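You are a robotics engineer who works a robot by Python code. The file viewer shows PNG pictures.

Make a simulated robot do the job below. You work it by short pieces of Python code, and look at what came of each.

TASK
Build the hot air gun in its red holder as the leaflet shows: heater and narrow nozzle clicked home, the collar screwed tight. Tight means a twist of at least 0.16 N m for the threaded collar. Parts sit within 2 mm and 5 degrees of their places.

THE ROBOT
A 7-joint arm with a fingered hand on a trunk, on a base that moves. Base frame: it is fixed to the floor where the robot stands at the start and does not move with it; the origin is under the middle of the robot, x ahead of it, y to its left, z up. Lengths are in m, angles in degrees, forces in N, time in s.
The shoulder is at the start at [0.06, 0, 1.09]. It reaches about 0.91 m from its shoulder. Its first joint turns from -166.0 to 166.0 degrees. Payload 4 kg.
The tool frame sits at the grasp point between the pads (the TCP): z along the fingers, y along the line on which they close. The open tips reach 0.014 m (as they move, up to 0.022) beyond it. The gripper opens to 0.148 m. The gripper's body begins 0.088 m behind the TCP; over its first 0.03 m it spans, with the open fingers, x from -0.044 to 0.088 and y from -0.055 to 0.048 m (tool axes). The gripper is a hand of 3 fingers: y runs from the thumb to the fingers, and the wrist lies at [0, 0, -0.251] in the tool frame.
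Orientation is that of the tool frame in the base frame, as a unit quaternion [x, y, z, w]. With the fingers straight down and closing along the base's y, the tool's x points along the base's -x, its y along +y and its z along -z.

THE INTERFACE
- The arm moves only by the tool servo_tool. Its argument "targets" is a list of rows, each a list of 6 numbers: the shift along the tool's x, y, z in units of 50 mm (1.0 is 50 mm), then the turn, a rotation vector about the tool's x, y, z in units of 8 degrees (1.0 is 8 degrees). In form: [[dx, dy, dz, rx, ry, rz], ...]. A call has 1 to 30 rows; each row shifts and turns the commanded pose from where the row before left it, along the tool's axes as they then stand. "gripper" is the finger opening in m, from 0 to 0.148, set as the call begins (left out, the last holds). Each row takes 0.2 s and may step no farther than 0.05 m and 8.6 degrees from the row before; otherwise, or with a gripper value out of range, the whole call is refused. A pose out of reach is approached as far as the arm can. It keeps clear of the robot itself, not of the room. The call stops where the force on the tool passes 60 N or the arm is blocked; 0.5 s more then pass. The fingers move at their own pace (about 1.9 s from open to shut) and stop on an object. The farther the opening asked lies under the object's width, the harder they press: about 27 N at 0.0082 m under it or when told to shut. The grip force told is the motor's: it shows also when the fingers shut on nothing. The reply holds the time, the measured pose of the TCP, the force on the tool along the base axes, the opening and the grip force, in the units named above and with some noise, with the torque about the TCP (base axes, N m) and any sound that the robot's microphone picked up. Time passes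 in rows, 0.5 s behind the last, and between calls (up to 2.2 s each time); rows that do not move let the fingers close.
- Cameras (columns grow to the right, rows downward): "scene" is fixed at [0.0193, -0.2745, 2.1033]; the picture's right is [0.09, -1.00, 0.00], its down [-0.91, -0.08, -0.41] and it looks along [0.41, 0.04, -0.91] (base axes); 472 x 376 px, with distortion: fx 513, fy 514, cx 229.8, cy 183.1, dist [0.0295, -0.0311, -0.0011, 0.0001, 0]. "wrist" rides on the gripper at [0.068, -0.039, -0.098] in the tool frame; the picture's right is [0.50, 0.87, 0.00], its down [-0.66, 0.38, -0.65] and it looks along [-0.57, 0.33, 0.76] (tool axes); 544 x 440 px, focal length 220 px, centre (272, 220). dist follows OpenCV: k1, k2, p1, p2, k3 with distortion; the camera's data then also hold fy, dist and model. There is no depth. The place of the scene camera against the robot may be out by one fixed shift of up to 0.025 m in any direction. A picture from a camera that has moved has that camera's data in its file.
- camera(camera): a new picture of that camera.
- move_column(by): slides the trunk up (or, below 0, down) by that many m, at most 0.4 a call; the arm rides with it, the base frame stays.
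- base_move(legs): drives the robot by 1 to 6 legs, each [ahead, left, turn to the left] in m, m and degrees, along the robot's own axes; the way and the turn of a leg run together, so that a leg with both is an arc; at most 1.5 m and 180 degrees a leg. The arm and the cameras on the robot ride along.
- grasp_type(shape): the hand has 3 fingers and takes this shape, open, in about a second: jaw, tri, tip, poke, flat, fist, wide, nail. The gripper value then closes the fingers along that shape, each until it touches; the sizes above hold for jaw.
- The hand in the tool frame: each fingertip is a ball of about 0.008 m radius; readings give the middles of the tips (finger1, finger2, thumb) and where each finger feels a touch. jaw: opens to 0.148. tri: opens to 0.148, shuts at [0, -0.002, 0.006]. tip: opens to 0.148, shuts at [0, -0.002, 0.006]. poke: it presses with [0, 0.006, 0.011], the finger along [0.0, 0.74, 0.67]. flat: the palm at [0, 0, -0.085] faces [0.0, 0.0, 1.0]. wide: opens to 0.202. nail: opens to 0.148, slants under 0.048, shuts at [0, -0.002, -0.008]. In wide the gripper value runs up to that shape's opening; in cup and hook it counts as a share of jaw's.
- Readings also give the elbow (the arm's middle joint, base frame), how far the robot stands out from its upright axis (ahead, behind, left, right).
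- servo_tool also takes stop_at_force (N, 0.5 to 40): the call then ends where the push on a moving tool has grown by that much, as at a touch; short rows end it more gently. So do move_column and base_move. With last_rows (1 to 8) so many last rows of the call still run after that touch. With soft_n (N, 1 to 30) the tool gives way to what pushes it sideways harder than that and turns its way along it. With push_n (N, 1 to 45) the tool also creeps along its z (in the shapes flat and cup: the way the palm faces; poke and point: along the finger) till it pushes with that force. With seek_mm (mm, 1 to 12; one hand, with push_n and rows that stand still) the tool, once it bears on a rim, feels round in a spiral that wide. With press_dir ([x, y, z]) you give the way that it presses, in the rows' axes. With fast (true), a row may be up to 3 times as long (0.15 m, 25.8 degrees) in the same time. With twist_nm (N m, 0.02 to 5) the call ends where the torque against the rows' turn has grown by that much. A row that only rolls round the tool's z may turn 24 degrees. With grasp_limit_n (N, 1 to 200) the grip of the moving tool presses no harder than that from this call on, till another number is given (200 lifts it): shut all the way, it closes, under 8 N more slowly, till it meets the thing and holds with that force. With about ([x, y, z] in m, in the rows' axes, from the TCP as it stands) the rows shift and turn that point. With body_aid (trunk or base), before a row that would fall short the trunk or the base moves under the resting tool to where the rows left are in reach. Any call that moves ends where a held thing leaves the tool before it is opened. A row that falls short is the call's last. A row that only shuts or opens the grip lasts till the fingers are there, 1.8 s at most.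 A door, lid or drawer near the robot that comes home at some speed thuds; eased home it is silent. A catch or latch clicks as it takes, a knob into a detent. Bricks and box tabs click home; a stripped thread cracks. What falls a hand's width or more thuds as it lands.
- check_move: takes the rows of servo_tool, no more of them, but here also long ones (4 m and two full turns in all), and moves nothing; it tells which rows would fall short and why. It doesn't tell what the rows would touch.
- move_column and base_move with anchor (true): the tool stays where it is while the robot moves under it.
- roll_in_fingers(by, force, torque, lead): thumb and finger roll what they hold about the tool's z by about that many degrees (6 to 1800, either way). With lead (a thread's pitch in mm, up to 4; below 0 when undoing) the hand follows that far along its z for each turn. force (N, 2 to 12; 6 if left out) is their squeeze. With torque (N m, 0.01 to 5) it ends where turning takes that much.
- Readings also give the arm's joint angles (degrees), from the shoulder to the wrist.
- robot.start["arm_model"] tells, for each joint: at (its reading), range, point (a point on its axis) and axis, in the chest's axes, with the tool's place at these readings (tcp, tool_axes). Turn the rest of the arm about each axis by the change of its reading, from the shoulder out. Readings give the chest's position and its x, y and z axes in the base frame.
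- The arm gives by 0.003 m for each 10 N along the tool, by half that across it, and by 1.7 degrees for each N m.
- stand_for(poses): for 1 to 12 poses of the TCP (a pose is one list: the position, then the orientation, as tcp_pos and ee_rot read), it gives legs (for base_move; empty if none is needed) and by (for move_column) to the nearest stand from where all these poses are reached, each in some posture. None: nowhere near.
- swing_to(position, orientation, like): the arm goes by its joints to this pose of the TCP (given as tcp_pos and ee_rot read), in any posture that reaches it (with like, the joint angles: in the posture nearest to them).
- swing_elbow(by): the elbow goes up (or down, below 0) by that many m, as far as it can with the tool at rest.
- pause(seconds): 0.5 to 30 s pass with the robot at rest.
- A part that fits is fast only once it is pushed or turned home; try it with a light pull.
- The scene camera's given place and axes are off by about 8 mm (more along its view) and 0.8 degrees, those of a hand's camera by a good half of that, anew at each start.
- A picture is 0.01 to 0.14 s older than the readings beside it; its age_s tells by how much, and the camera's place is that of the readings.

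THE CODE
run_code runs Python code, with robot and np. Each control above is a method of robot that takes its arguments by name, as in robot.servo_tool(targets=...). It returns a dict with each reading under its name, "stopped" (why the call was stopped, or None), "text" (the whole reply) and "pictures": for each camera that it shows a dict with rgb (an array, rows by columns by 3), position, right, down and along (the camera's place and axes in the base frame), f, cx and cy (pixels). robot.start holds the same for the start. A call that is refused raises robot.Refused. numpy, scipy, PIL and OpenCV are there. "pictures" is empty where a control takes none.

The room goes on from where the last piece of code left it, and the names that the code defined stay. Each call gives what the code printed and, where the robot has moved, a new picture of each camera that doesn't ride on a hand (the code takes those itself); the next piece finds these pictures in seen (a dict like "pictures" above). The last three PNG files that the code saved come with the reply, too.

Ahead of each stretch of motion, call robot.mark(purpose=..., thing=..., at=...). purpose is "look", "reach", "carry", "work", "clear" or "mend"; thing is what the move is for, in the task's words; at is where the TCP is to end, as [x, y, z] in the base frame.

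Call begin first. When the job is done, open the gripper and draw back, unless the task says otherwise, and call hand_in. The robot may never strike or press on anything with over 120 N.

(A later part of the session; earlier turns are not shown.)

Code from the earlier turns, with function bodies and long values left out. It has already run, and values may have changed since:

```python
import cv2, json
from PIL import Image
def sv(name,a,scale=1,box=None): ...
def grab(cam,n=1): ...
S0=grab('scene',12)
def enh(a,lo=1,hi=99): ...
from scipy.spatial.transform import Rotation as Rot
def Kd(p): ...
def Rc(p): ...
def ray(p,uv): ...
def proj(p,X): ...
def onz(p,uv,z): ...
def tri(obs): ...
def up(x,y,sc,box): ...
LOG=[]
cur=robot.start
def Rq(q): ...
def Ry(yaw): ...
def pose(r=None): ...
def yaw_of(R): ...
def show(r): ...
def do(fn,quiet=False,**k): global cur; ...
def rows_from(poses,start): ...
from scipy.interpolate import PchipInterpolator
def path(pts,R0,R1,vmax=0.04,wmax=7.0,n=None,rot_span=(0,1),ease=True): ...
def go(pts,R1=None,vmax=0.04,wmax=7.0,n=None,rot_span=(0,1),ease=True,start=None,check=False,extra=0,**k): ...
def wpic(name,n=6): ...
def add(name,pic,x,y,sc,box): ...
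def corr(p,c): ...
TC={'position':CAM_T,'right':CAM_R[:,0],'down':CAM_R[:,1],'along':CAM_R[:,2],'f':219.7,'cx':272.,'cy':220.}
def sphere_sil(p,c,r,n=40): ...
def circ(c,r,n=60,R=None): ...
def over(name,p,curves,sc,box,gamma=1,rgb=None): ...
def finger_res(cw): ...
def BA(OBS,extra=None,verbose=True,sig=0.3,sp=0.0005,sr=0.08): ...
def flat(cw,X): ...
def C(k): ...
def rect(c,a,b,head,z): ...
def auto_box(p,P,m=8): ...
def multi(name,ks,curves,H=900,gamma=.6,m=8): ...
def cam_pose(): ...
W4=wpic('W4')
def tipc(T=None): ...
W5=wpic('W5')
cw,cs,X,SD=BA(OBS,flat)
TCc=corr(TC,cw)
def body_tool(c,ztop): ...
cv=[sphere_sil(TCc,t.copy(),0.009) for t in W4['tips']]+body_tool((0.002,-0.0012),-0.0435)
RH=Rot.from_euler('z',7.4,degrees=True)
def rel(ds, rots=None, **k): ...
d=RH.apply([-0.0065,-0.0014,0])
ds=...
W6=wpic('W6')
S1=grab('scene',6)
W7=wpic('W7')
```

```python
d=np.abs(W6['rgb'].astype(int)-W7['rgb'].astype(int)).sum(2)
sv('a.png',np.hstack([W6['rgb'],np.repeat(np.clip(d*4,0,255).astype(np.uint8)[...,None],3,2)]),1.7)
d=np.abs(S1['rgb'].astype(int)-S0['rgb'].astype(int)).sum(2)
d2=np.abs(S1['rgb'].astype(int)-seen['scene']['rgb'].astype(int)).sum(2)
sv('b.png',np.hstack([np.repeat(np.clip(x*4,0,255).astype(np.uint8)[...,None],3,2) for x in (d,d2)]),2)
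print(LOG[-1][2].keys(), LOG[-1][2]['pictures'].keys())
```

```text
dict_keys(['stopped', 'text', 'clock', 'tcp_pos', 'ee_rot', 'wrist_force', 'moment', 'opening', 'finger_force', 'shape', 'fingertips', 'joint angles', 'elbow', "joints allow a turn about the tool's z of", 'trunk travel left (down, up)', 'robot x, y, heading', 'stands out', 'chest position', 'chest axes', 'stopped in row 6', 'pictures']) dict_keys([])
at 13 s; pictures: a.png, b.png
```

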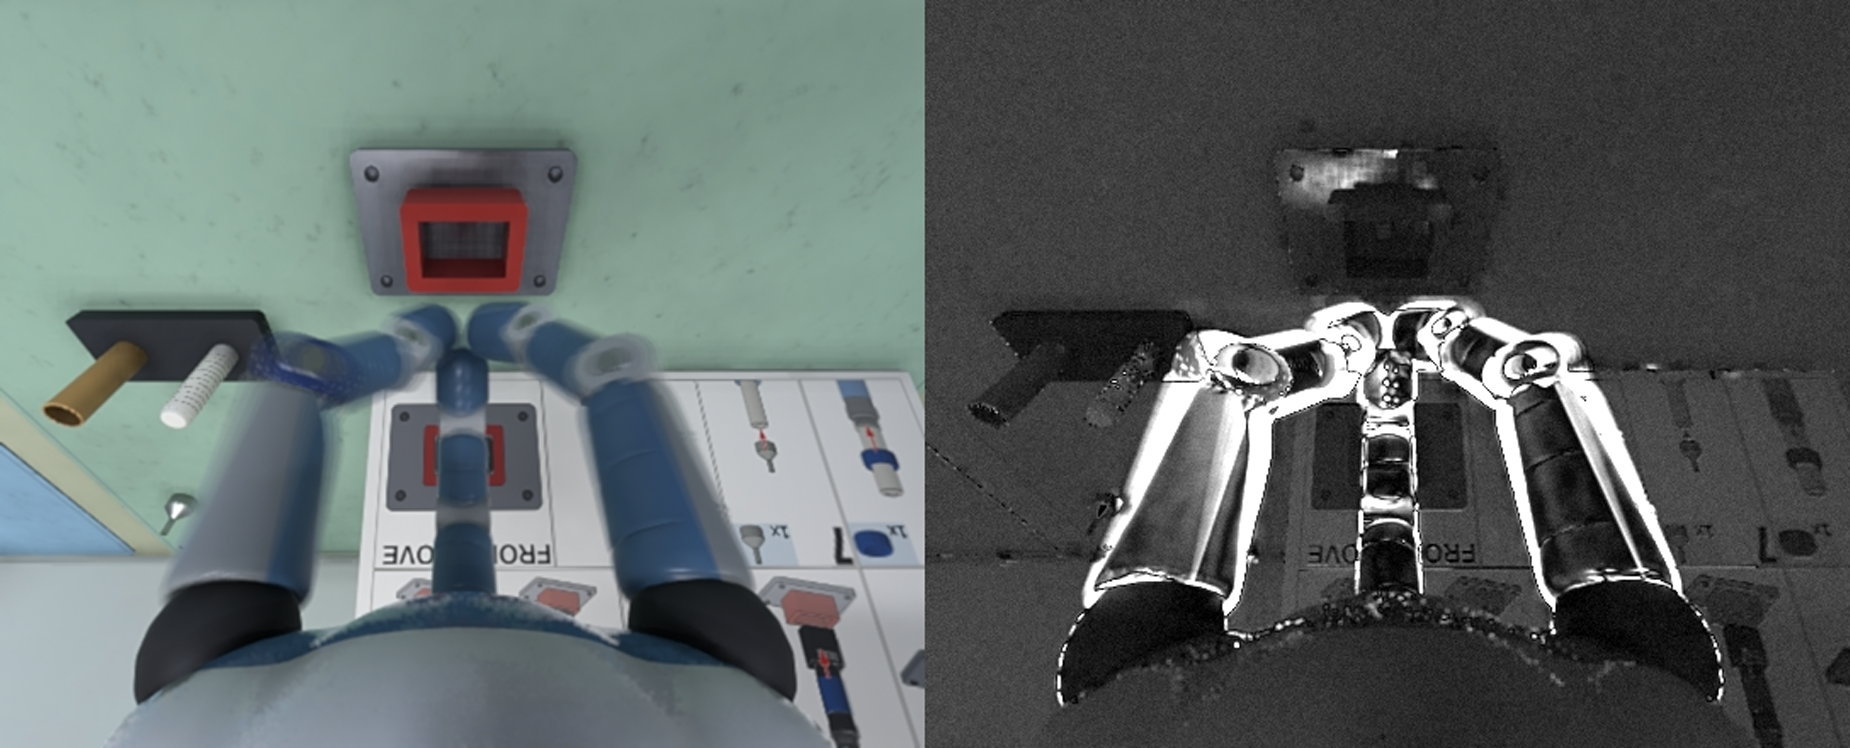

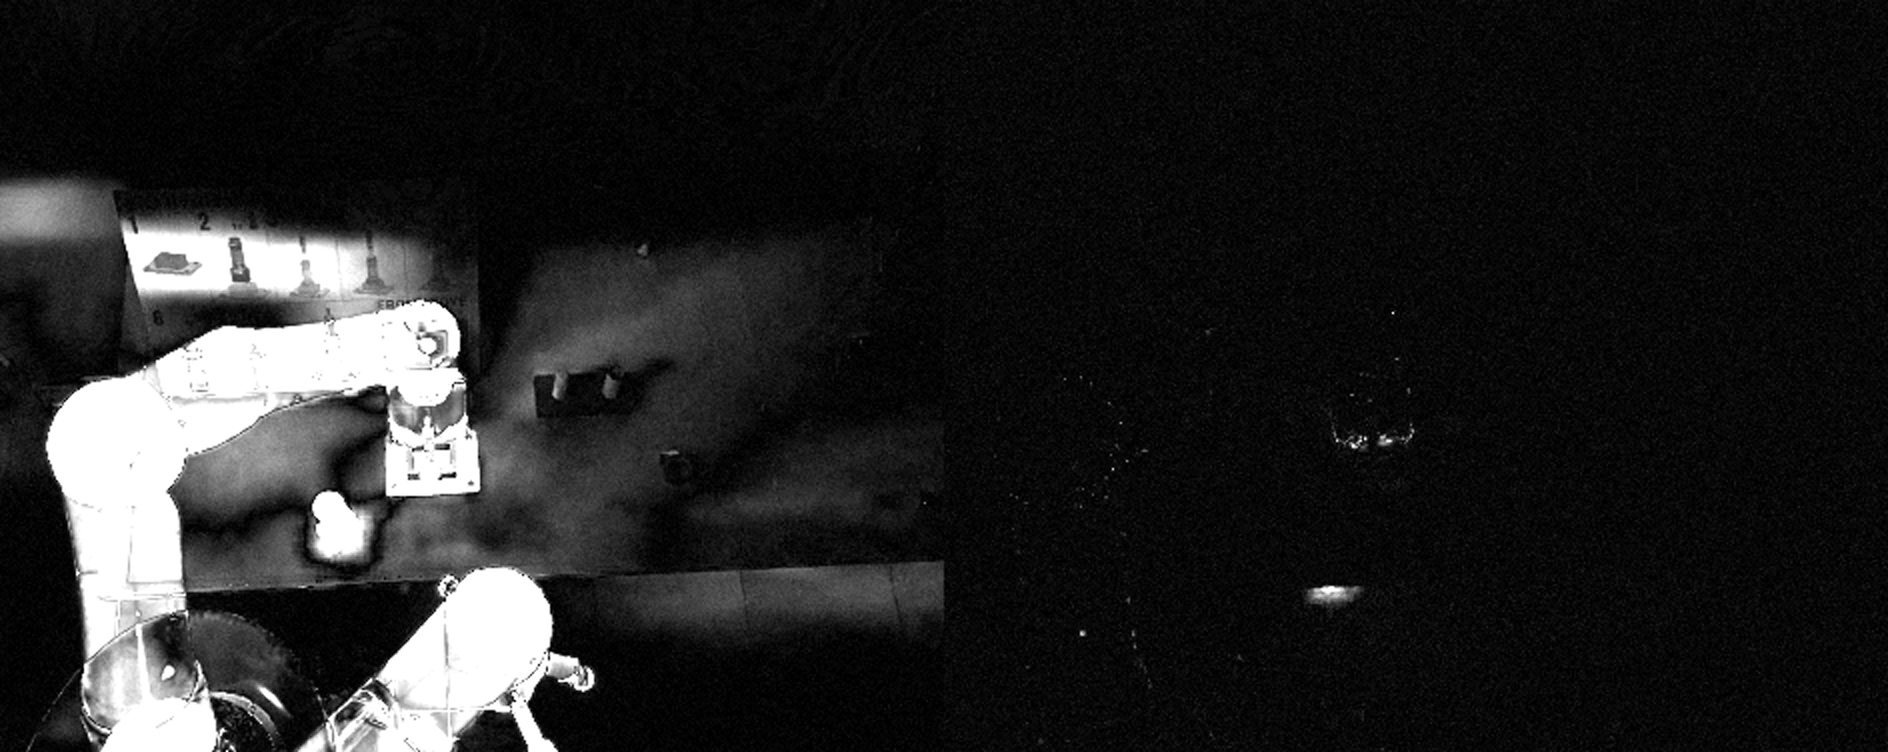

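```python
Sx=seen['scene']; S2=grab('scene',10)
box=(160,280,240,320)
A=[cv2.resize(enh(s['rgb'])[box[1]:box[3],box[0]:box[2]],None,fx=10,fy=10,interpolation=cv2.INTER_CUBIC) for s in (S0,Sx,S2)]
Image.fromarray(np.vstack(A)).save('a.png')
print(onz(C('S0'),(194.5,297),0.0), onz(C('S0'),(194.5,293),0.8))
```

```text
[ 0.4349 -0.0902  0.    ] [ 0.29   -0.1583  0.8   ]
at 13 s; pictures: a.png
```

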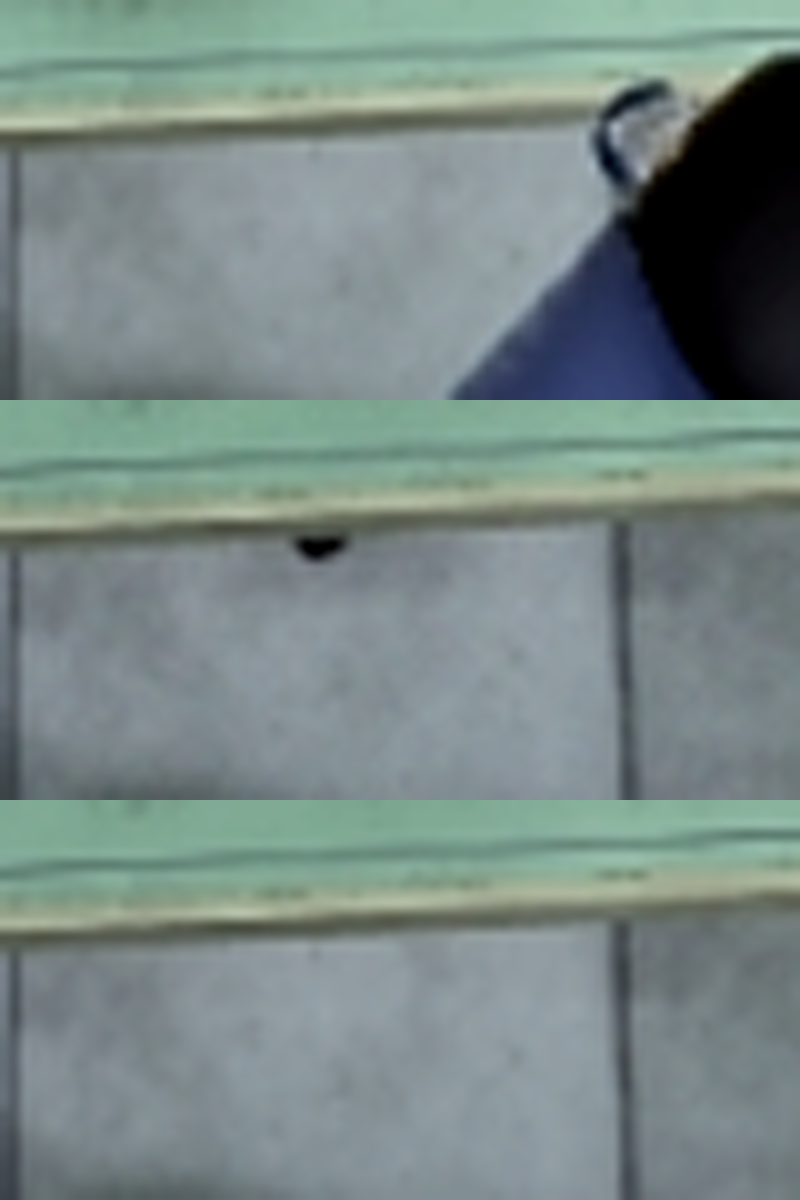

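```python
robot.mark(purpose='mend',thing='find the dropped hot air gun body under the table',at=[0.14,-0.40,0.82])
pts=[[0.39,-0.24,0.96],[0.20,-0.37,0.94],[0.14,-0.40,0.82]]
go(pts,Ry(0),check=True,start=cam_pose())
go(pts,Ry(0),start=cam_pose(),gripper=0.148)
W8=wpic('W8'); sv('a.png',W8['rgb'],2.5)
```

```text
17 every row is in reach
fingertips at the last pose, as now bent (base frame): [[0.134, -0.396, 0.815], [0.144, -0.396, 0.814], [0.139, -0.404, 0.814]]
stopped: None
clock: 16.5 | tcp_pos: [0.1426, -0.398, 0.8197] | ee_rot: [0.001, 1.0, -0.001, -0.002] | wrist_force: [0.7, -0.1, -0.2] | moment: [-0.02, 0.03, -0.01] | opening: 0.1475 | finger_force: 0.0 | fingertips: [[0.0714, 0.0401, 0.0061], [-0.0706, 0.0408, 0.0061], [0.0, -0.0818, 0.0056]] | joint angles: [76.7, 35.9, -1.9, 117.1, 2.1, 27.0, -170.0] | joints allow a turn about the tool's z of: [360.0, -60.0] | robot x, y, heading: [0.0016, 0.0004, -0.1]
rotvec vs down [-0.1146  0.2292 -0.1146]
rows 17 err mm [ 2.6  2.  -0.3]
at 16 s; pictures: scene, a.png
```

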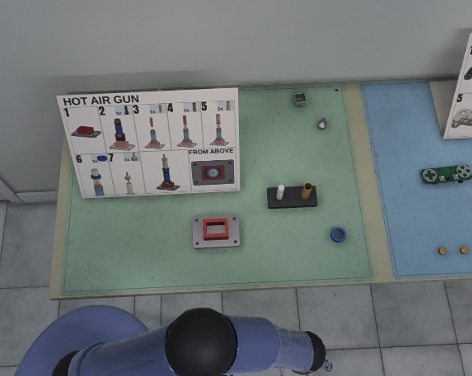

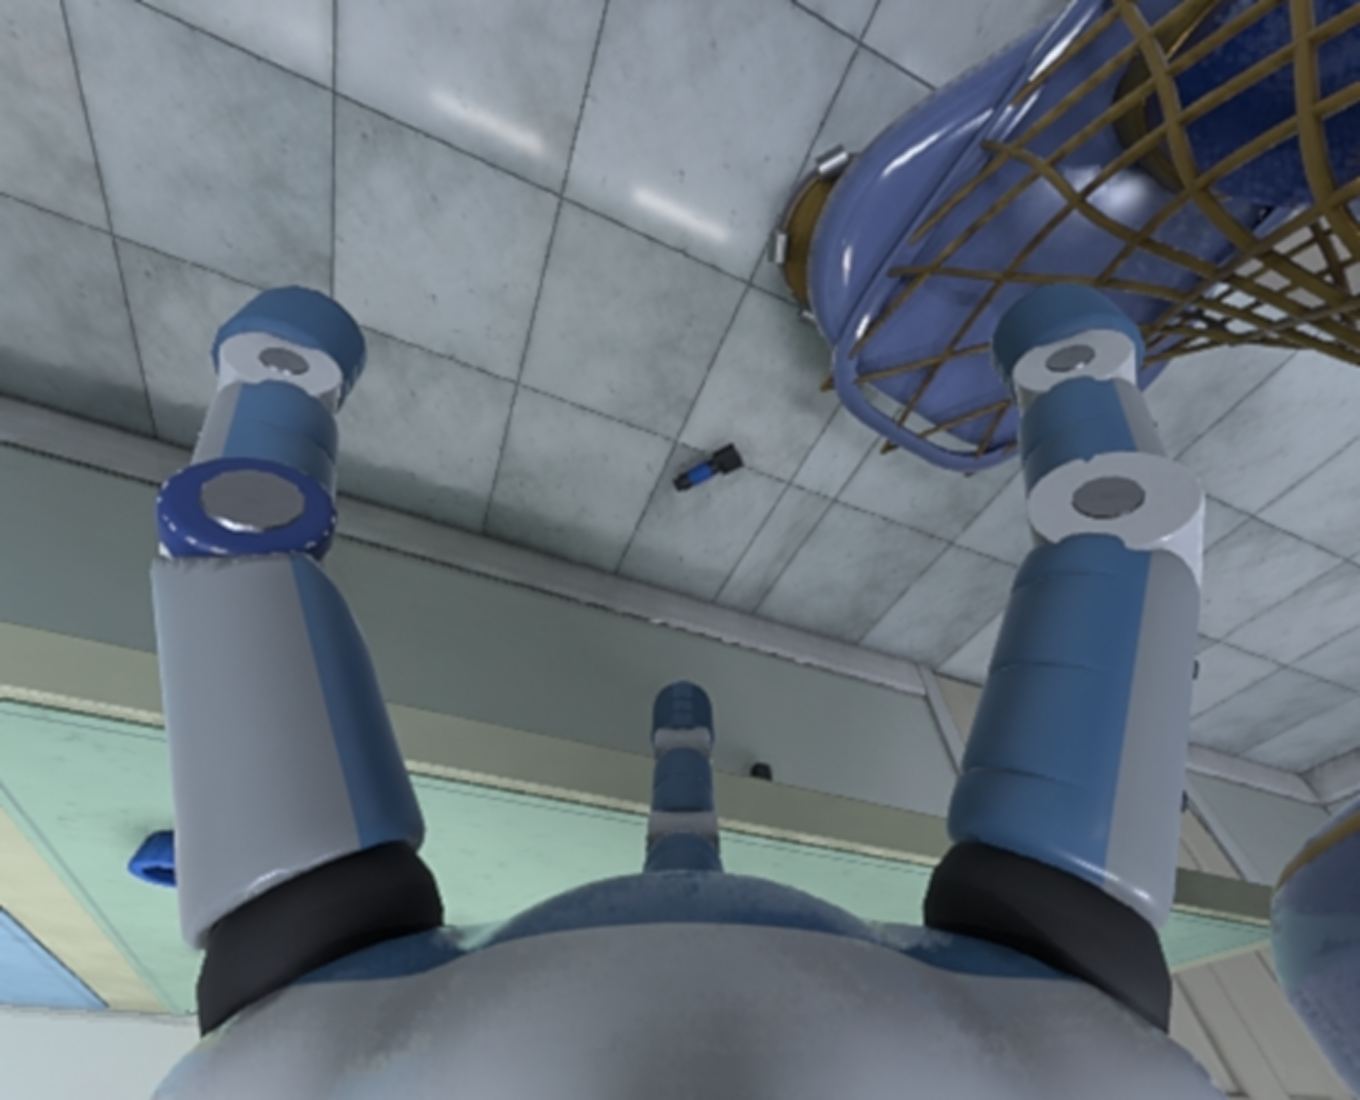

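```python
p=C('W8')
sv('a.png',np.clip((W8['rgb']/255.)**0.7*255,0,255).astype(np.uint8),16,(255,165,310,205))
sv('b.png',np.clip((W8['rgb']/255.)**0.7*255,0,255).astype(np.uint8),8,(230,240,400,350))
for nm,xy,z in (('top',(676,486),.017),('foot',(738,454),.015),('blue',(702,473),.017),('wall1',(490,537),0),('wall2',(930,670),0),('baseF',(880,430),.1)): print(nm,onz(p,up(*xy,2.5,(0,0)),z))
nT=RH.apply([1,0,0])
for nm,xy in (('edge top',(600,818)),('edge bottom',(600,742))):
    o,v=ray(p,up(*xy,2.5,(0,0))); E=onz(C('S0'),(194.5,292),0.8); print(nm,o+v*((E-o)@nT)/(v@nT),E@nT)
print(cur['text'])
print(robot.start['arm_model'])
```

```text
top [ 0.5942 -0.1451  0.017 ]
foot [ 0.4752 -0.0786  0.015 ]
blue [ 0.5435 -0.1164  0.017 ]
wall1 [ 0.9155 -0.4216  0.    ]
wall2 [0.7775 0.7455 0.    ]
baseF [0.2833 0.0661 0.1   ]
edge top [ 0.3162 -0.3403  0.8058] 0.26969181654040797
edge bottom [ 0.3167 -0.3446  0.768 ] 0.26969181654040797
clock: 16.5
tcp_pos: [0.1426, -0.398, 0.8197]
ee_rot: [0.001, 1.0, -0.001, -0.002]
wrist_force: [0.7, -0.1, -0.2]
moment: [-0.02, 0.03, -0.01]
opening: 0.1475
finger_force: 0.0
shape: jaw
fingertips: [[0.0714, 0.0401, 0.0061], [-0.0706, 0.0408, 0.0061], [0.0, -0.0818, 0.0056]]
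joint angles: [76.7, 35.9, -1.9, 117.1, 2.1, 27.0, -170.0]
elbow: [0.1131, -0.2209, 1.3411]
joints allow a turn about the tool's z of: [360.0, -60.0]
trunk travel left (down, up): [-0.526, 0.064]
robot x, y, heading: [0.0016, 0.0004, -0.1]
stands out: [0.261, 0.285, 0.311, 0.489]
chest position: [-0.0004, 0.001, 1.0911]
chest axes: [[1.0, -0.0001, 0.0001], [0.0001, 1.0, 0.0], [-0.0001, 0.0, 1.0]]
{'at': [-11.23, -28.6, -60.78, 117.72, -25.25, 78.38, -130.84], 'range': [[-164.0, 164.0], [-84.0, 118.0], [-147.0, 147.0], [2.0, 147.0], [-164.0, 164.0], [-115.0, 115.0], [-172.0, 172.0]], 'point': [[0.0601, 0.0, -0.1617], [0.0601, 0.0, 0.0002], [0.0127, -0.0094, 0.0889], [-0.0764, -0.0596, 0.3043], [-0.0049, -0.142, 0.3158], [0.1581, -0.2829, 0.2714], [0.1581, -0.2829, 0.2014]], 'axis': [[-0.0001, 0.0, -1.0], [-0.1947, 0.9809, 0.0], [-0.4695, -0.0932, 0.878], [0.6566, 0.628, 0.4177], [0.741, -0.6406, -0.2015], [0.654, 0.7565, -0.0001], [-0.0001, 0.0, -1.0]], 'slides': [False, False, False, False, False, False, False], 'tcp': [0.1581, -0.2829, 0.0208], 'tool_axes': [[-1.0, 0.0, 0.0001], [0.0, 1.0, 0.0], [-0.0001, 0.0, -1.0]]}
at 16 s; pictures: a.png, b.png
```

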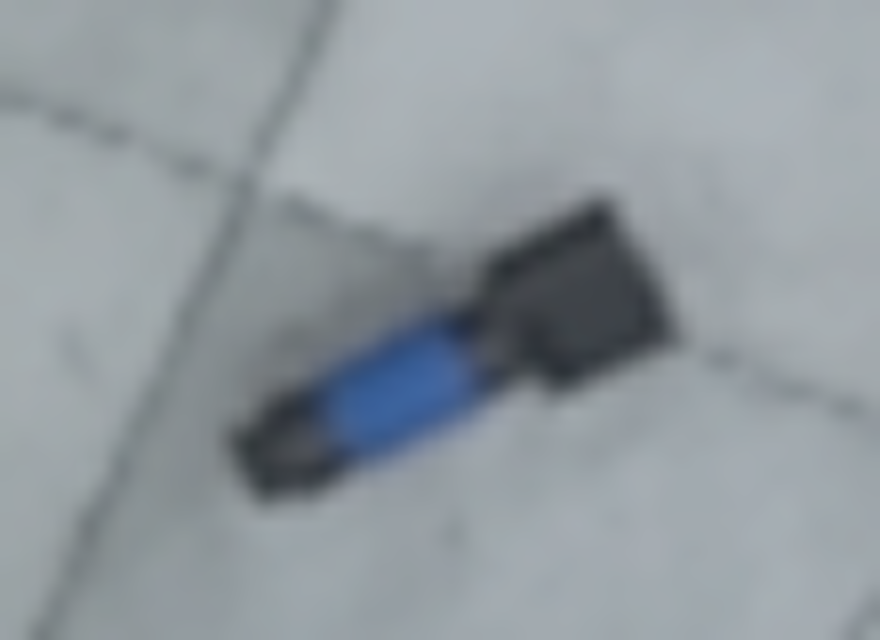

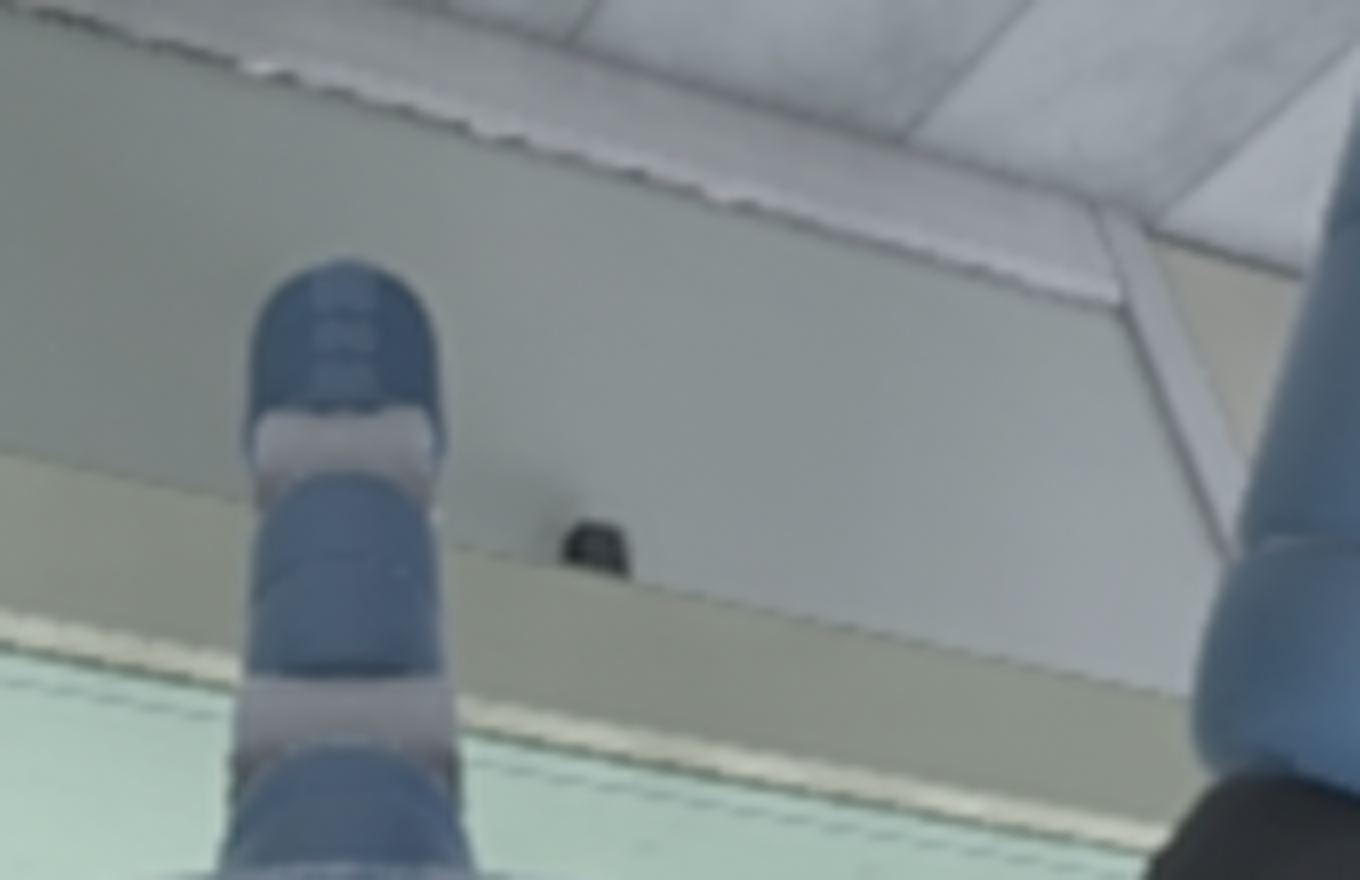

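```python
AM=robot.start['arm_model']; A0=np.array(AM['at']); AP=np.array(AM['point']); AA=np.array(AM['axis']); AA/=np.linalg.norm(AA,axis=1)[:,None]; ARNG=np.array(AM['range'])
def fk(q,chest=None,Rch=None):
    R=Rot.identity(); t=np.zeros(3); P=[]
    for i in range(7):
        P.append(R.apply(AP[i])+t)
        Ri=Rot.from_rotvec(AA[i]*np.radians(q[i]-A0[i])); t=t+R.apply(AP[i]-Ri.apply(AP[i])); R=R*Ri
    P.append(R.apply(AM['tcp'])+t); Rt=R*Rot.from_matrix(np.array(AM['tool_axes']).T)
    P=np.array(P)
    if Rch is not None: P=Rch.apply(P); Rt=Rch*Rt
    if chest is not None: P=P+chest
    return P,Rt
P,Rt=fk(cur['joint angles'],np.array(cur['chest position'])); print(P,yaw_of(Rt),cur['elbow'])
for l in LOG: print(l[2]['chest position'],l[2]['tcp_pos'],fk(l[2]['joint angles'],np.array(l[2]['chest position']))[0][-1])
# chest profile from silhouette rays
def prof(p,uv):
    o,v=ray(p,uv); zs=np.arange(0.70,0.99,0.04); Q=o+np.outer((zs-o[2])/v[2],v); return np.round(np.hypot(Q[:,0],Q[:,1]),3)
print(np.arange(0.70,0.99,0.04))
for k,xy,sc in (('W2',(1080,200),2.5),('W2',(1150,395),2.5),('W1',(950,200),2.5),('W1',(1175,432),2.5),('S0',(300,916),3),('S0',(470,1010),3),('W8',(1275,900),2.5)): print(k,prof(C(k),up(*xy,sc,(0,0))))
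```

```text
[[ 0.0597  0.001   0.9294]
 [ 0.0597  0.001   1.0913]
 [ 0.0734 -0.0566  1.1731]
 [ 0.1107 -0.2202  1.3426]
 [ 0.1255 -0.2983  1.267 ]
 [ 0.1421 -0.3969  1.0711]
 [ 0.1419 -0.397   1.0011]
 [ 0.1415 -0.3972  0.8205]] [-0.0693  0.1542 -0.1076] [0.1131, -0.2209, 1.3411]
[0.0, 0.0001, 1.0901] [0.2884, -0.155, 1.0612] [ 0.2883 -0.1546  1.0611]
[-0.0001, 0.0002, 1.0901] [0.3554, -0.0868, 0.9841] [ 0.3561 -0.0861  0.9853]
[-0.0001, 0.0002, 1.0901] [0.3527, -0.089, 0.8941] [ 0.3519 -0.0889  0.8941]
[0.0001, 0.0001, 1.0901] [0.3527, -0.089, 0.8939] [ 0.3526 -0.0891  0.8941]
[0.0012, -0.0, 1.0911] [0.457, -0.1938, 0.936] [ 0.4585 -0.194   0.9369]
[0.0012, -0.0, 1.0911] [0.4518, -0.198, 0.9284] [ 0.4526 -0.1978  0.9286]
[-0.0004, 0.001, 1.0911] [0.1426, -0.398, 0.8197] [ 0.1415 -0.3972  0.8205]
[0.7  0.74 0.78 0.82 0.86 0.9  0.94 0.98]
W2 [0.18  0.187 0.197 0.209 0.224 0.24  0.258 0.277]
W2 [0.29  0.27  0.254 0.244 0.241 0.244 0.254 0.269]
W1 [0.178 0.182 0.188 0.195 0.204 0.213 0.224 0.235]
W1 [0.385 0.348 0.314 0.282 0.255 0.234 0.219 0.214]
S0 [0.275 0.266 0.256 0.247 0.238 0.23  0.221 0.214]
S0 [0.202 0.2   0.198 0.196 0.195 0.194 0.193 0.192]
W8 [0.619 0.452 0.3   0.2   0.232 0.363 0.524 0.693]
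at 16 s; pictures: none, as the robot has not moved
```

```python
robot.mark(purpose='mend',thing='pick the hot air gun body up from the floor',at=[0.545,-0.117,0.02])
do('move_column',by=-0.4)
do('move_column',by=-0.12)
print(cur['elbow'],cur['chest position'])
W9=wpic('W9'); sv('a.png',W9['rgb'],2.5)
```

```text
stopped: None
clock: 21.8 | tcp_pos: [0.1408, -0.3985, 0.4205] | ee_rot: [0.001, 1.0, -0.001, -0.002] | wrist_force: [0.8, 0.3, 0.5] | moment: [-0.01, -0.03, -0.04] | opening: 0.1475 | finger_force: 0.0 | fingertips: [[0.0714, 0.0401, 0.0061], [-0.0706, 0.0408, 0.0061], [0.0, -0.0818, 0.0056]] | joint angles: [76.7, 36.0, -2.0, 117.1, 2.2, 26.9, -170.0] | robot x, y, heading: [0.0016, 0.0004, -0.1]
rotvec vs down [-0.1146  0.2292 -0.1146]
stopped: None
clock: 23.8 | tcp_pos: [0.1408, -0.3964, 0.3012] | ee_rot: [0.001, 1.0, -0.001, -0.002] | wrist_force: [0.4, 0.2, -0.1] | moment: [0.01, 0.04, 0.01] | opening: 0.1475 | finger_force: 0.1 | fingertips: [[0.0714, 0.0401, 0.0061], [-0.0706, 0.0408, 0.0061], [0.0, -0.0818, 0.0056]] | joint angles: [76.6, 35.8, -2.1, 117.3, 2.3, 26.9, -170.1] | robot x, y, heading: [0.0016, 0.0004, -0.1]
rotvec vs down [-0.1146  0.2292 -0.1146]
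[0.1092, -0.2218, 0.8245] [-0.0004, 0.0001, 0.5727]
at 24 s; pictures: scene, a.png
```

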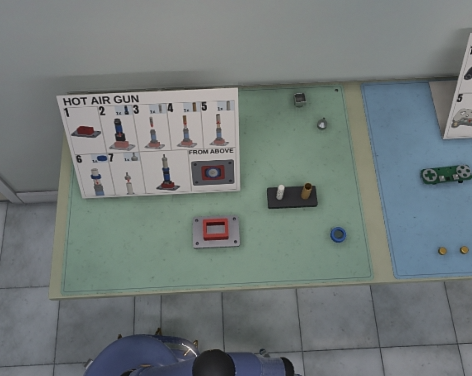

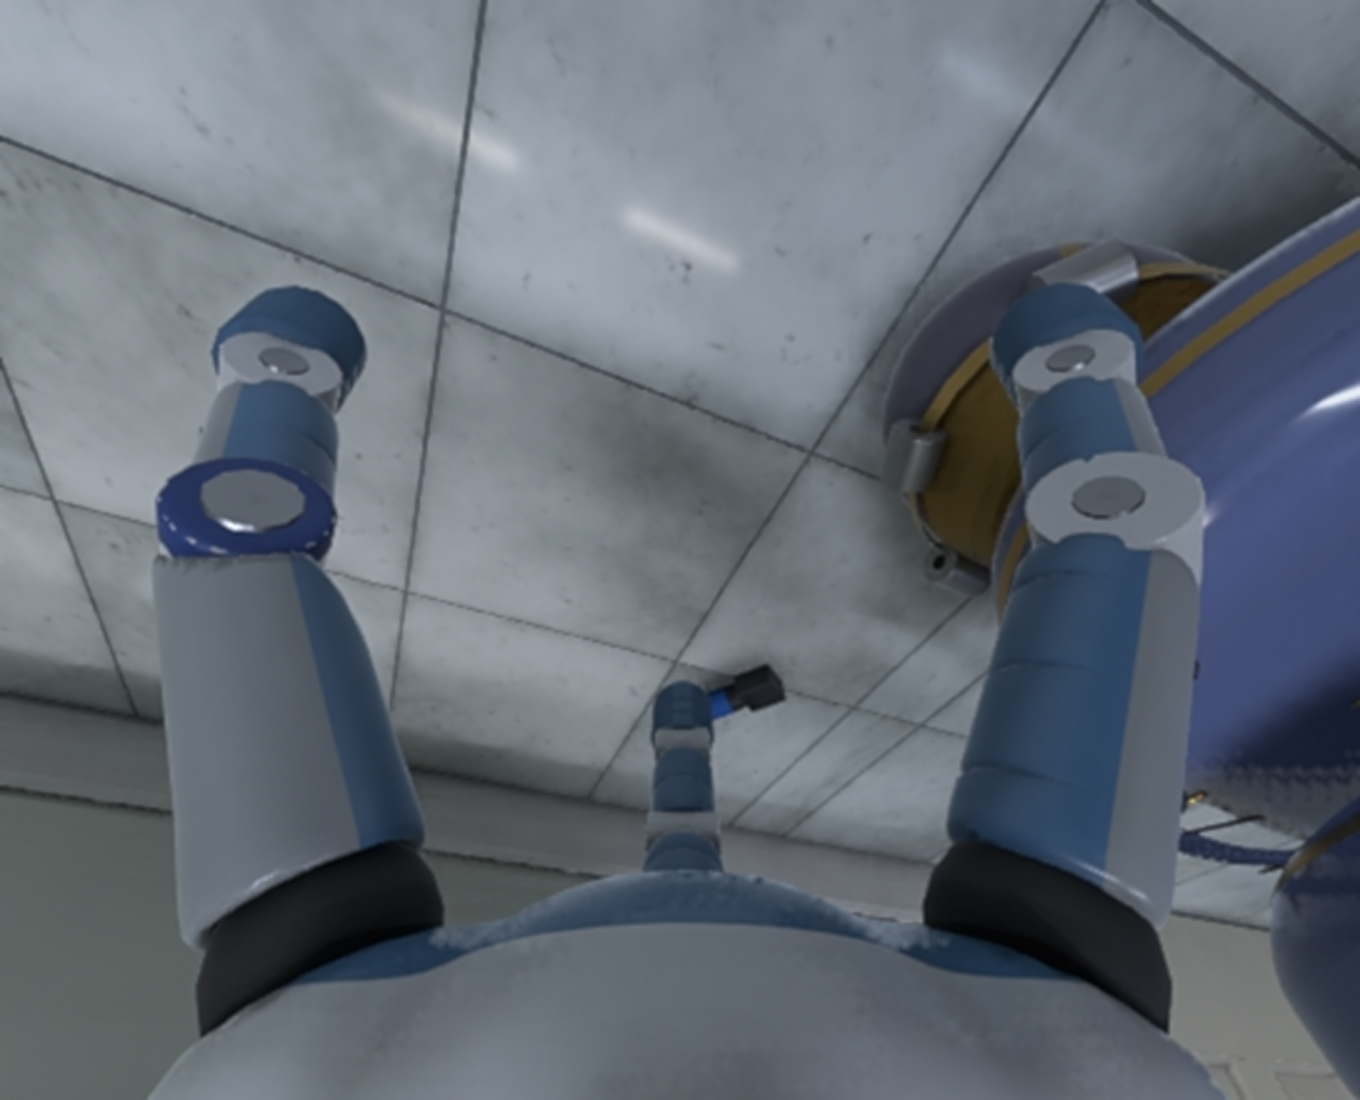

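```python
def path2(pts,Rf,N):
    pts=np.array(pts,float); seg=np.linalg.norm(np.diff(pts,axis=0),axis=1); u=np.r_[0,np.cumsum(seg+1e-9)]; u/=u[-1]
    f=PchipInterpolator(u,pts,axis=0); t=np.arange(1,N+1)/N; s=0.35*t+0.65*(t*t*(3-2*t))
    return [(f(si),Rf(ti,si)) for ti,si in zip(t,s)]
def elbow_env(p,R,sh):
    w=p-R.apply([0,0,0.251]); d=w-sh; L=np.linalg.norm(d); u=d/L; l1,l2=0.3385,0.3255
    a=(l1*l1-l2*l2+L*L)/(2*L); h=np.sqrt(max(l1*l1-a*a,0)); c=sh+u*a
    e1=np.array([0,0,1.])-u*u[2]; e1/=np.linalg.norm(e1); e2=np.cross(u,e1)
    ang=np.radians(np.arange(-60,61,10)); E=c+h*(np.outer(np.cos(ang),e1)+np.outer(np.sin(ang),e2))
    dn=np.maximum(0.27-E@nT,0); dz=np.maximum(np.maximum(0.765-E[:,2],E[:,2]-0.805),0)
    return L,E[6],np.hypot(dn,dz).min()
p0,R0=cam_pose(); sh=np.array(cur['chest position'])+[0.06,0,0]
ps=path2([p0,[0.21,-0.46,0.19],[0.39,-0.41,0.135],[0.51,-0.24,0.12],[0.545,-0.117,0.11]],lambda t,s:Ry(-209*t),27)
for p,R in ps[::2]: print(p,*elbow_env(p,R,sh))
rows=rows_from(ps,(p0,R0)); print(np.abs(np.array(rows)).max(0)); print(robot.check_move(targets=rows)['text'])
```

```text
[ 0.1433 -0.4043  0.2913] 0.4141231736418042 [ 0.1074 -0.2309  0.8154] 0.0291142708320968
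[ 0.1547 -0.4247  0.2626] 0.4392713905604012 [ 0.1166 -0.2545  0.7884] 0.04464798343861607
[ 0.1743 -0.4464  0.2275] 0.4705003040702388 [ 0.1309 -0.2773  0.7532] 0.07118544876590423
[ 0.2032 -0.4595  0.195 ] 0.4979244534522172 [ 0.1506 -0.291   0.7195] 0.09001049549559068
[ 0.2473 -0.456   0.1714] 0.5155767394491828 [ 0.1797 -0.2917  0.6952] 0.1012954377031673
[ 0.3115 -0.4405  0.1514] 0.5353810339275762 [ 0.2204 -0.2811  0.6711] 0.10851765435595813
[ 0.3756 -0.4172  0.1375] 0.5548993339240712 [ 0.2586 -0.2626  0.65  ] 0.11941079002591465
[ 0.4232 -0.3838  0.1304] 0.5622793274777871 [ 0.2877 -0.2407  0.6404] 0.1255678726844928
[ 0.464  -0.3305  0.126 ] 0.5577983519444093 [ 0.3163 -0.2098  0.6407] 0.12427737964304553
[ 0.4957 -0.2724  0.1224] 0.5515366243427404 [ 0.3405 -0.1754  0.6425] 0.12245926301664667
[ 0.517  -0.222   0.1185] 0.547574412716811 [ 0.3576 -0.1446  0.6425] 0.12250085194975946
[ 0.5315 -0.1778  0.1149] 0.5451113406304462 [ 0.3697 -0.1168  0.6416] 0.1233798650275828
[ 0.5405 -0.1416  0.112 ] 0.5434493889008543 [ 0.3777 -0.0936  0.6407] 0.12430758575304768
[ 0.545 -0.117  0.11 ] 0.542349020465604 [ 0.3821 -0.0777  0.64  ] 0.12495966265900582
[0.6857 0.6946 0.3573 0.0137 0.0156 0.9676]
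every row is in reach
fingertips at the last pose, as now bent (base frame): [[0.587, -0.185, 0.103], [0.463, -0.117, 0.103], [0.584, -0.043, 0.104]]
at 24 s; pictures: scene
```

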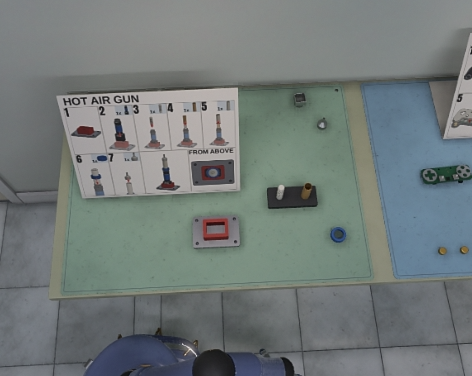

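```python
ps=path2([p0,[0.18,-0.46,0.18],[0.39,-0.41,0.125],[0.51,-0.24,0.115],[0.545,-0.117,0.11]],lambda t,s:Ry(-209*t),27)
r=do('servo_tool',targets=rows_from(ps,(p0,R0))); print(cur['elbow'],cam_pose()[0])
W10=wpic('W10'); sv('a.png',np.clip((W10['rgb']/255.)**0.7*255,0,255).astype(np.uint8),2.5)
```

```text
stopped: None
clock: 29.5 | tcp_pos: [0.5431, -0.114, 0.1094] | ee_rot: [0.969, -0.248, -0.001, 0.001] | wrist_force: [-0.5, 0.8, -0.6] | moment: [0.0, 0.0, 0.0] | opening: 0.1475 | finger_force: 0.2 | fingertips: [[0.0714, 0.0401, 0.0061], [-0.0706, 0.0408, 0.0061], [0.0, -0.0818, 0.0056]] | joint angles: [-10.9, 79.3, -35.1, 83.9, 64.2, 38.8, 63.9] | joints allow a turn about the tool's z of: [110.0, -320.0] | robot x, y, heading: [0.0016, 0.0004, -0.1]
rotvec vs down [  0.1561   0.1561 151.2883]
[0.3929, 0.044, 0.6017] [ 0.5422 -0.1145  0.1082]
at 30 s; pictures: scene, a.png
```

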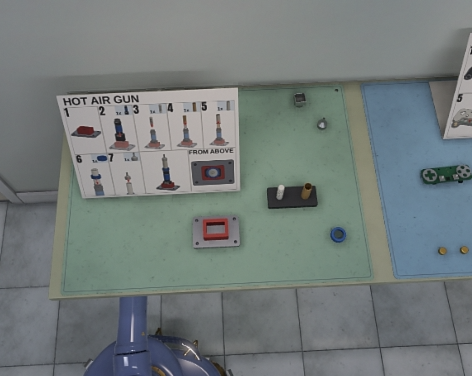

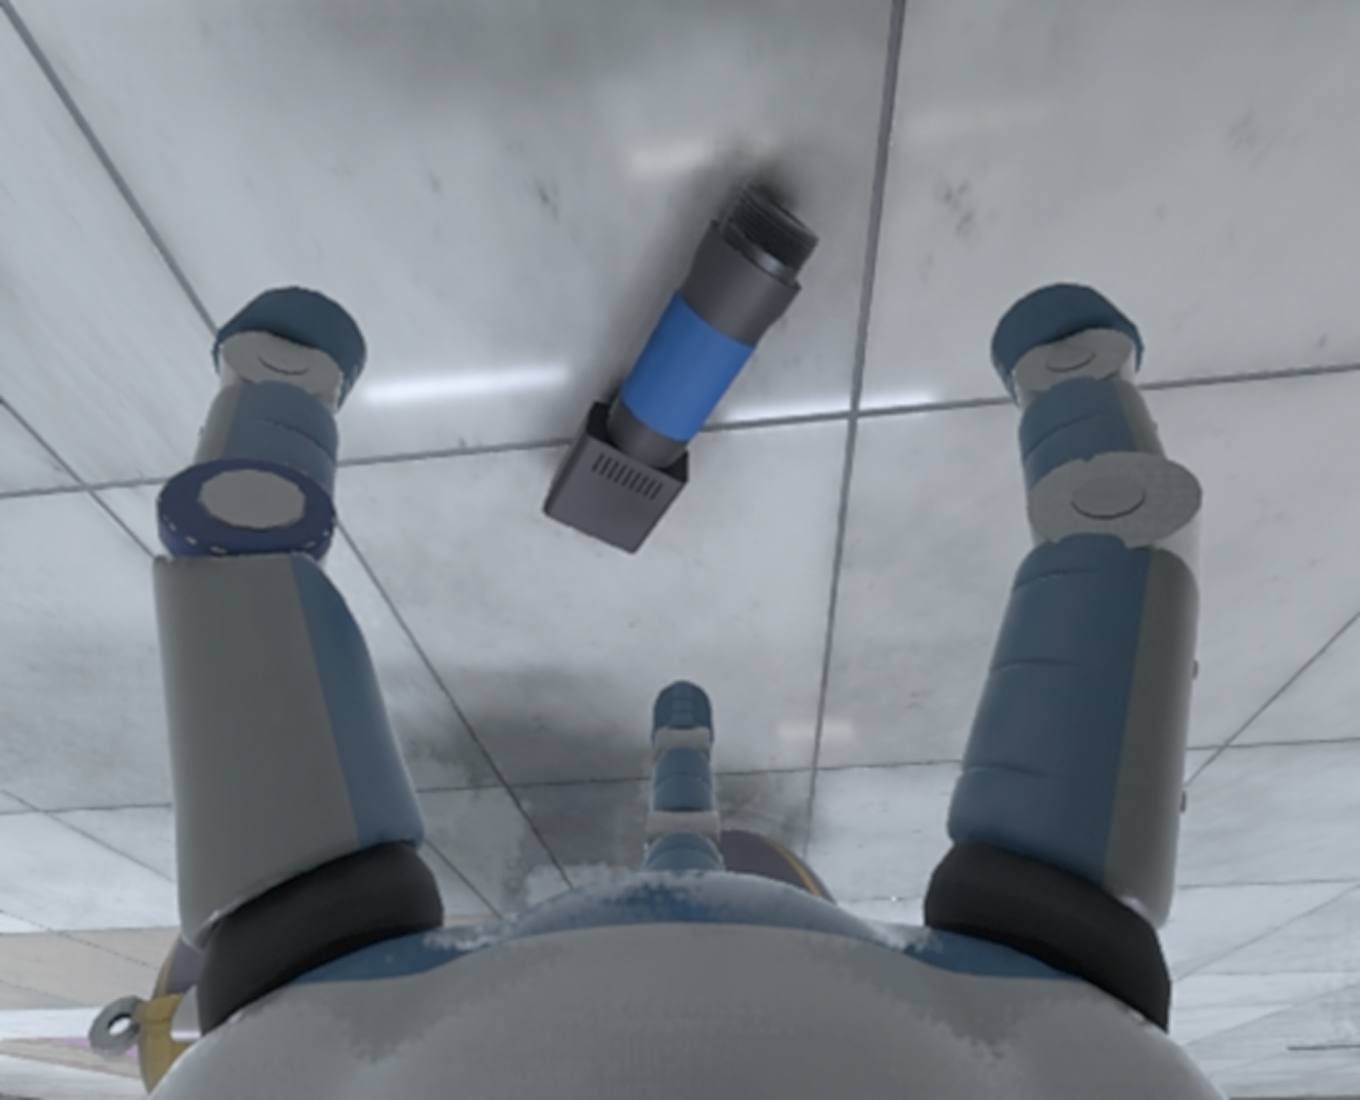

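```python
p=C('W10')
def body_model(foot,R,W=.045,D=.030):
    # body frame: z along axis from foot, x = normal of the wide face
    cv=[rect((0,0),D,W,0,0),rect((0,0),D,W,0,.041),circ([0,0,.055],.016),circ([0,0,.100],.016),circ([0,0,.119],.0175),circ([0,0,.133],.0137)]
    return [R.apply(c)+foot for c in cv]
for nm,xy,z in (('foot corner L',(543,511),.028),('foot corner R',(634,553),.028),('blk L',(588,432),.03),('blk R',(686,483),.03),('blue lo L',(620,397),.017),('blue lo R',(690,440),.017),('blue hi L',(677,292),.017),('blue hi R',(756,346),.017),('sh L',(713,221),.018),('sh R',(802,285),.018),('top L',(748,183),.018),('top R',(819,238),.018)): print(nm,onz(p,up(*xy,2.5,(0,0)),z))
def Rlie(head,pitch):
    a=np.radians(head); t=np.radians(pitch); z=np.array([np.cos(a)*np.cos(t),np.sin(a)*np.cos(t),np.sin(t)]); y=np.array([-np.sin(a),np.cos(a),0]); x=np.cross(y,z)
    return Rot.from_matrix(np.c_[x,y,z])
multi('a.png',['W10','W8','W9'],body_model(np.array([0.4755,-0.0775,0.015]),Rlie(-30,1.3)))
```

```text
foot corner L [ 0.486 -0.06   0.028]
foot corner R [ 0.4641 -0.0963  0.028 ]
blk L [ 0.5233 -0.0818  0.03  ]
blk R [ 0.5021 -0.1178  0.03  ]
blue lo L [ 0.5309 -0.0926  0.017 ]
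blue lo R [ 0.5135 -0.1191  0.017 ]
blue hi L [ 0.5678 -0.1131  0.017 ]
blue hi R [ 0.5507 -0.1409  0.017 ]
sh L [ 0.5884 -0.1236  0.018 ]
sh R [ 0.5711 -0.1534  0.018 ]
top L [ 0.5982 -0.1332  0.018 ]
top R [ 0.5846 -0.1564  0.018 ]
W10 (np.int64(206), np.int64(65), np.int64(335), np.int64(231)) 5
W8 (np.int64(261), np.int64(168), np.int64(306), np.int64(205)) 24
W9 (np.int64(260), np.int64(256), np.int64(322), np.int64(299)) 18
at 30 s; pictures: none, as the robot has not moved
```

View /workdir/runs/start0/a.png

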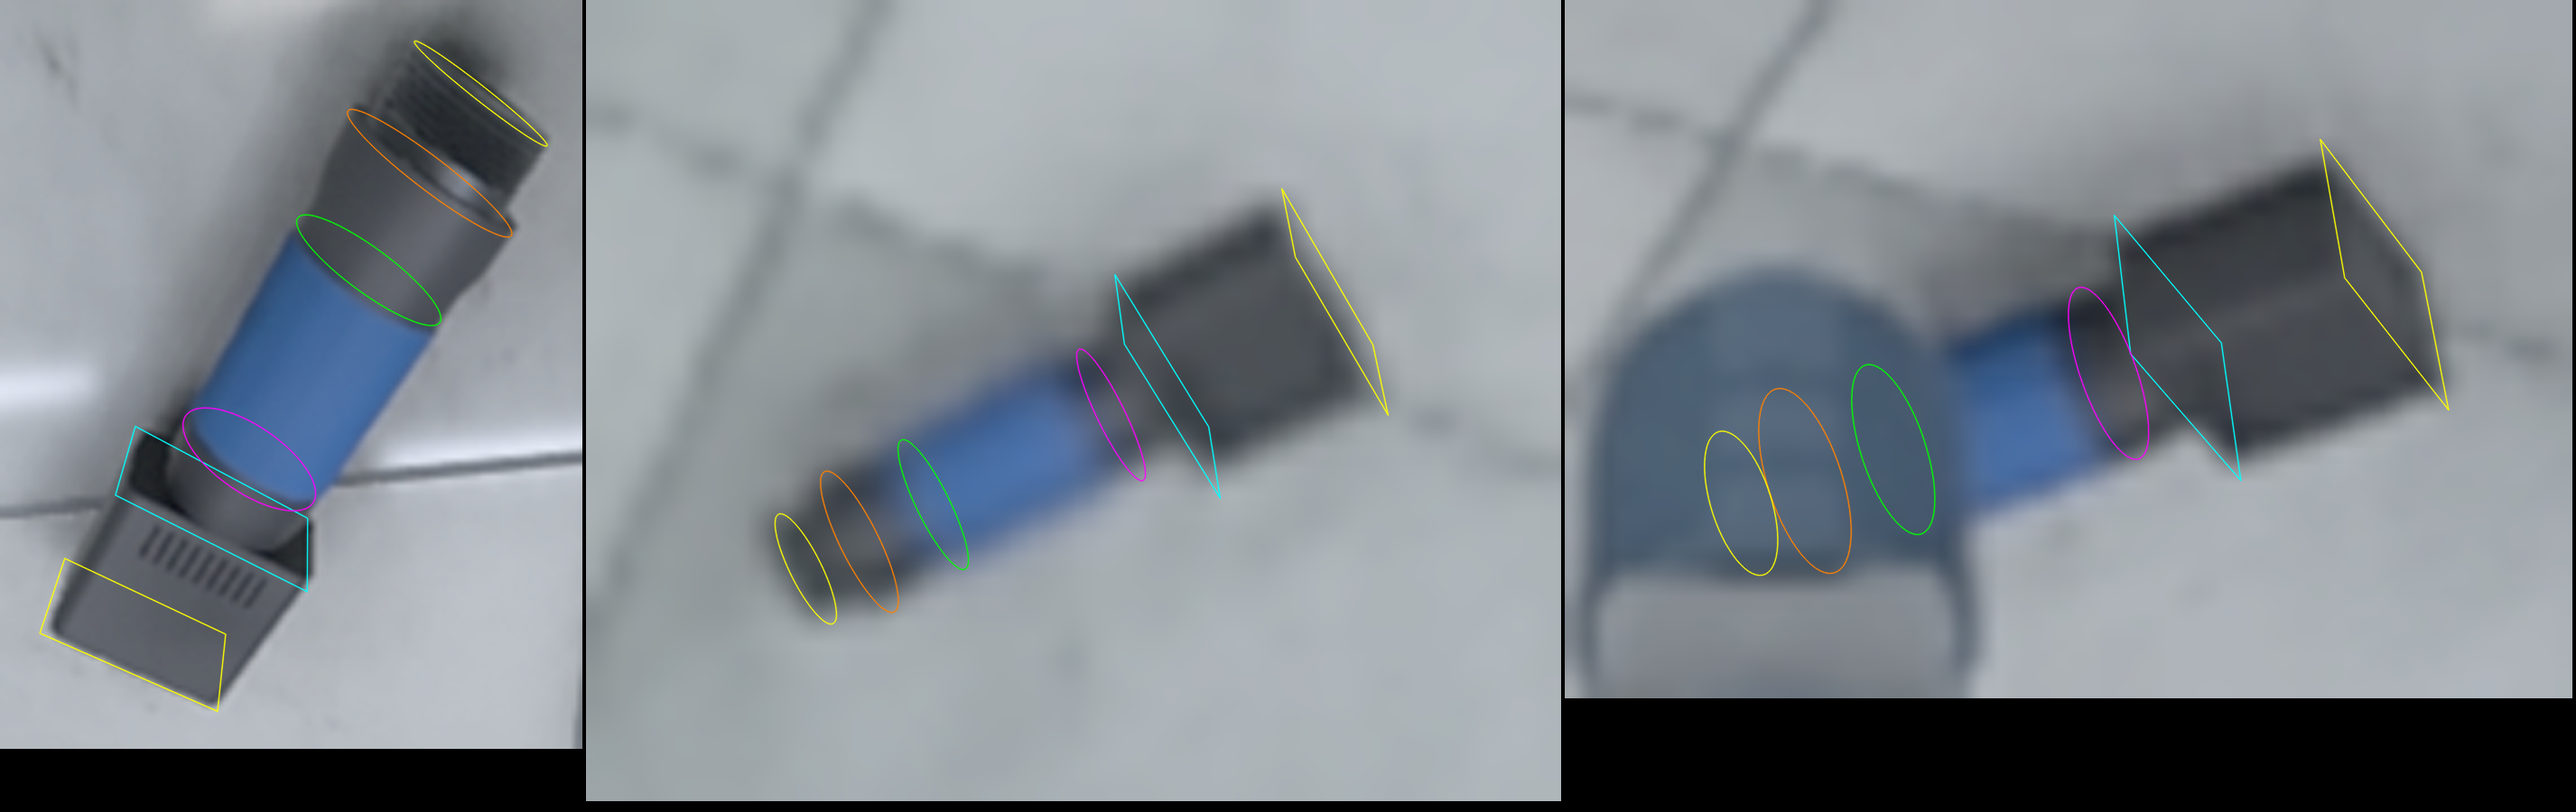

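```python
go([[0.5441,-0.1283,0.065],[0.5441,-0.1283,0.021]],Ry(150),vmax=0.018,gripper=0.11,start=cam_pose(),rot_span=(0,.5))
W11=wpic('W11',3); print(cam_pose()[0])
over('a.png',C('W11'),body_model(np.array([0.475,-0.078,0.015]),Rlie(-30,1.3)),2.5,(0,0,544,440),.7)
```

```text
stopped: None
clock: 31.4 | tcp_pos: [0.546, -0.1278, 0.0214] | ee_rot: [0.966, -0.258, -0.001, -0.003] | wrist_force: [-1.0, 0.1, 0.5] | moment: [0.0, -0.03, 0.02] | opening: 0.1088 | finger_force: 0.0 | fingertips: [[0.0539, 0.0324, 0.0066], [-0.0544, 0.0309, 0.0056], [0.0003, -0.0624, 0.0057]] | joint angles: [-5.8, 93.2, -33.2, 69.0, 66.0, 37.2, 66.9] | joints allow a turn about the tool's z of: [110.0, -310.0] | robot x, y, heading: [0.0016, 0.0004, -0.1]
rotvec vs down [  0.1554  -0.4661 150.0922]
rows 7 err mm [1.9 0.5 0.4]
[ 0.5452 -0.1281  0.0223]
at 31 s; pictures: scene, a.png
```

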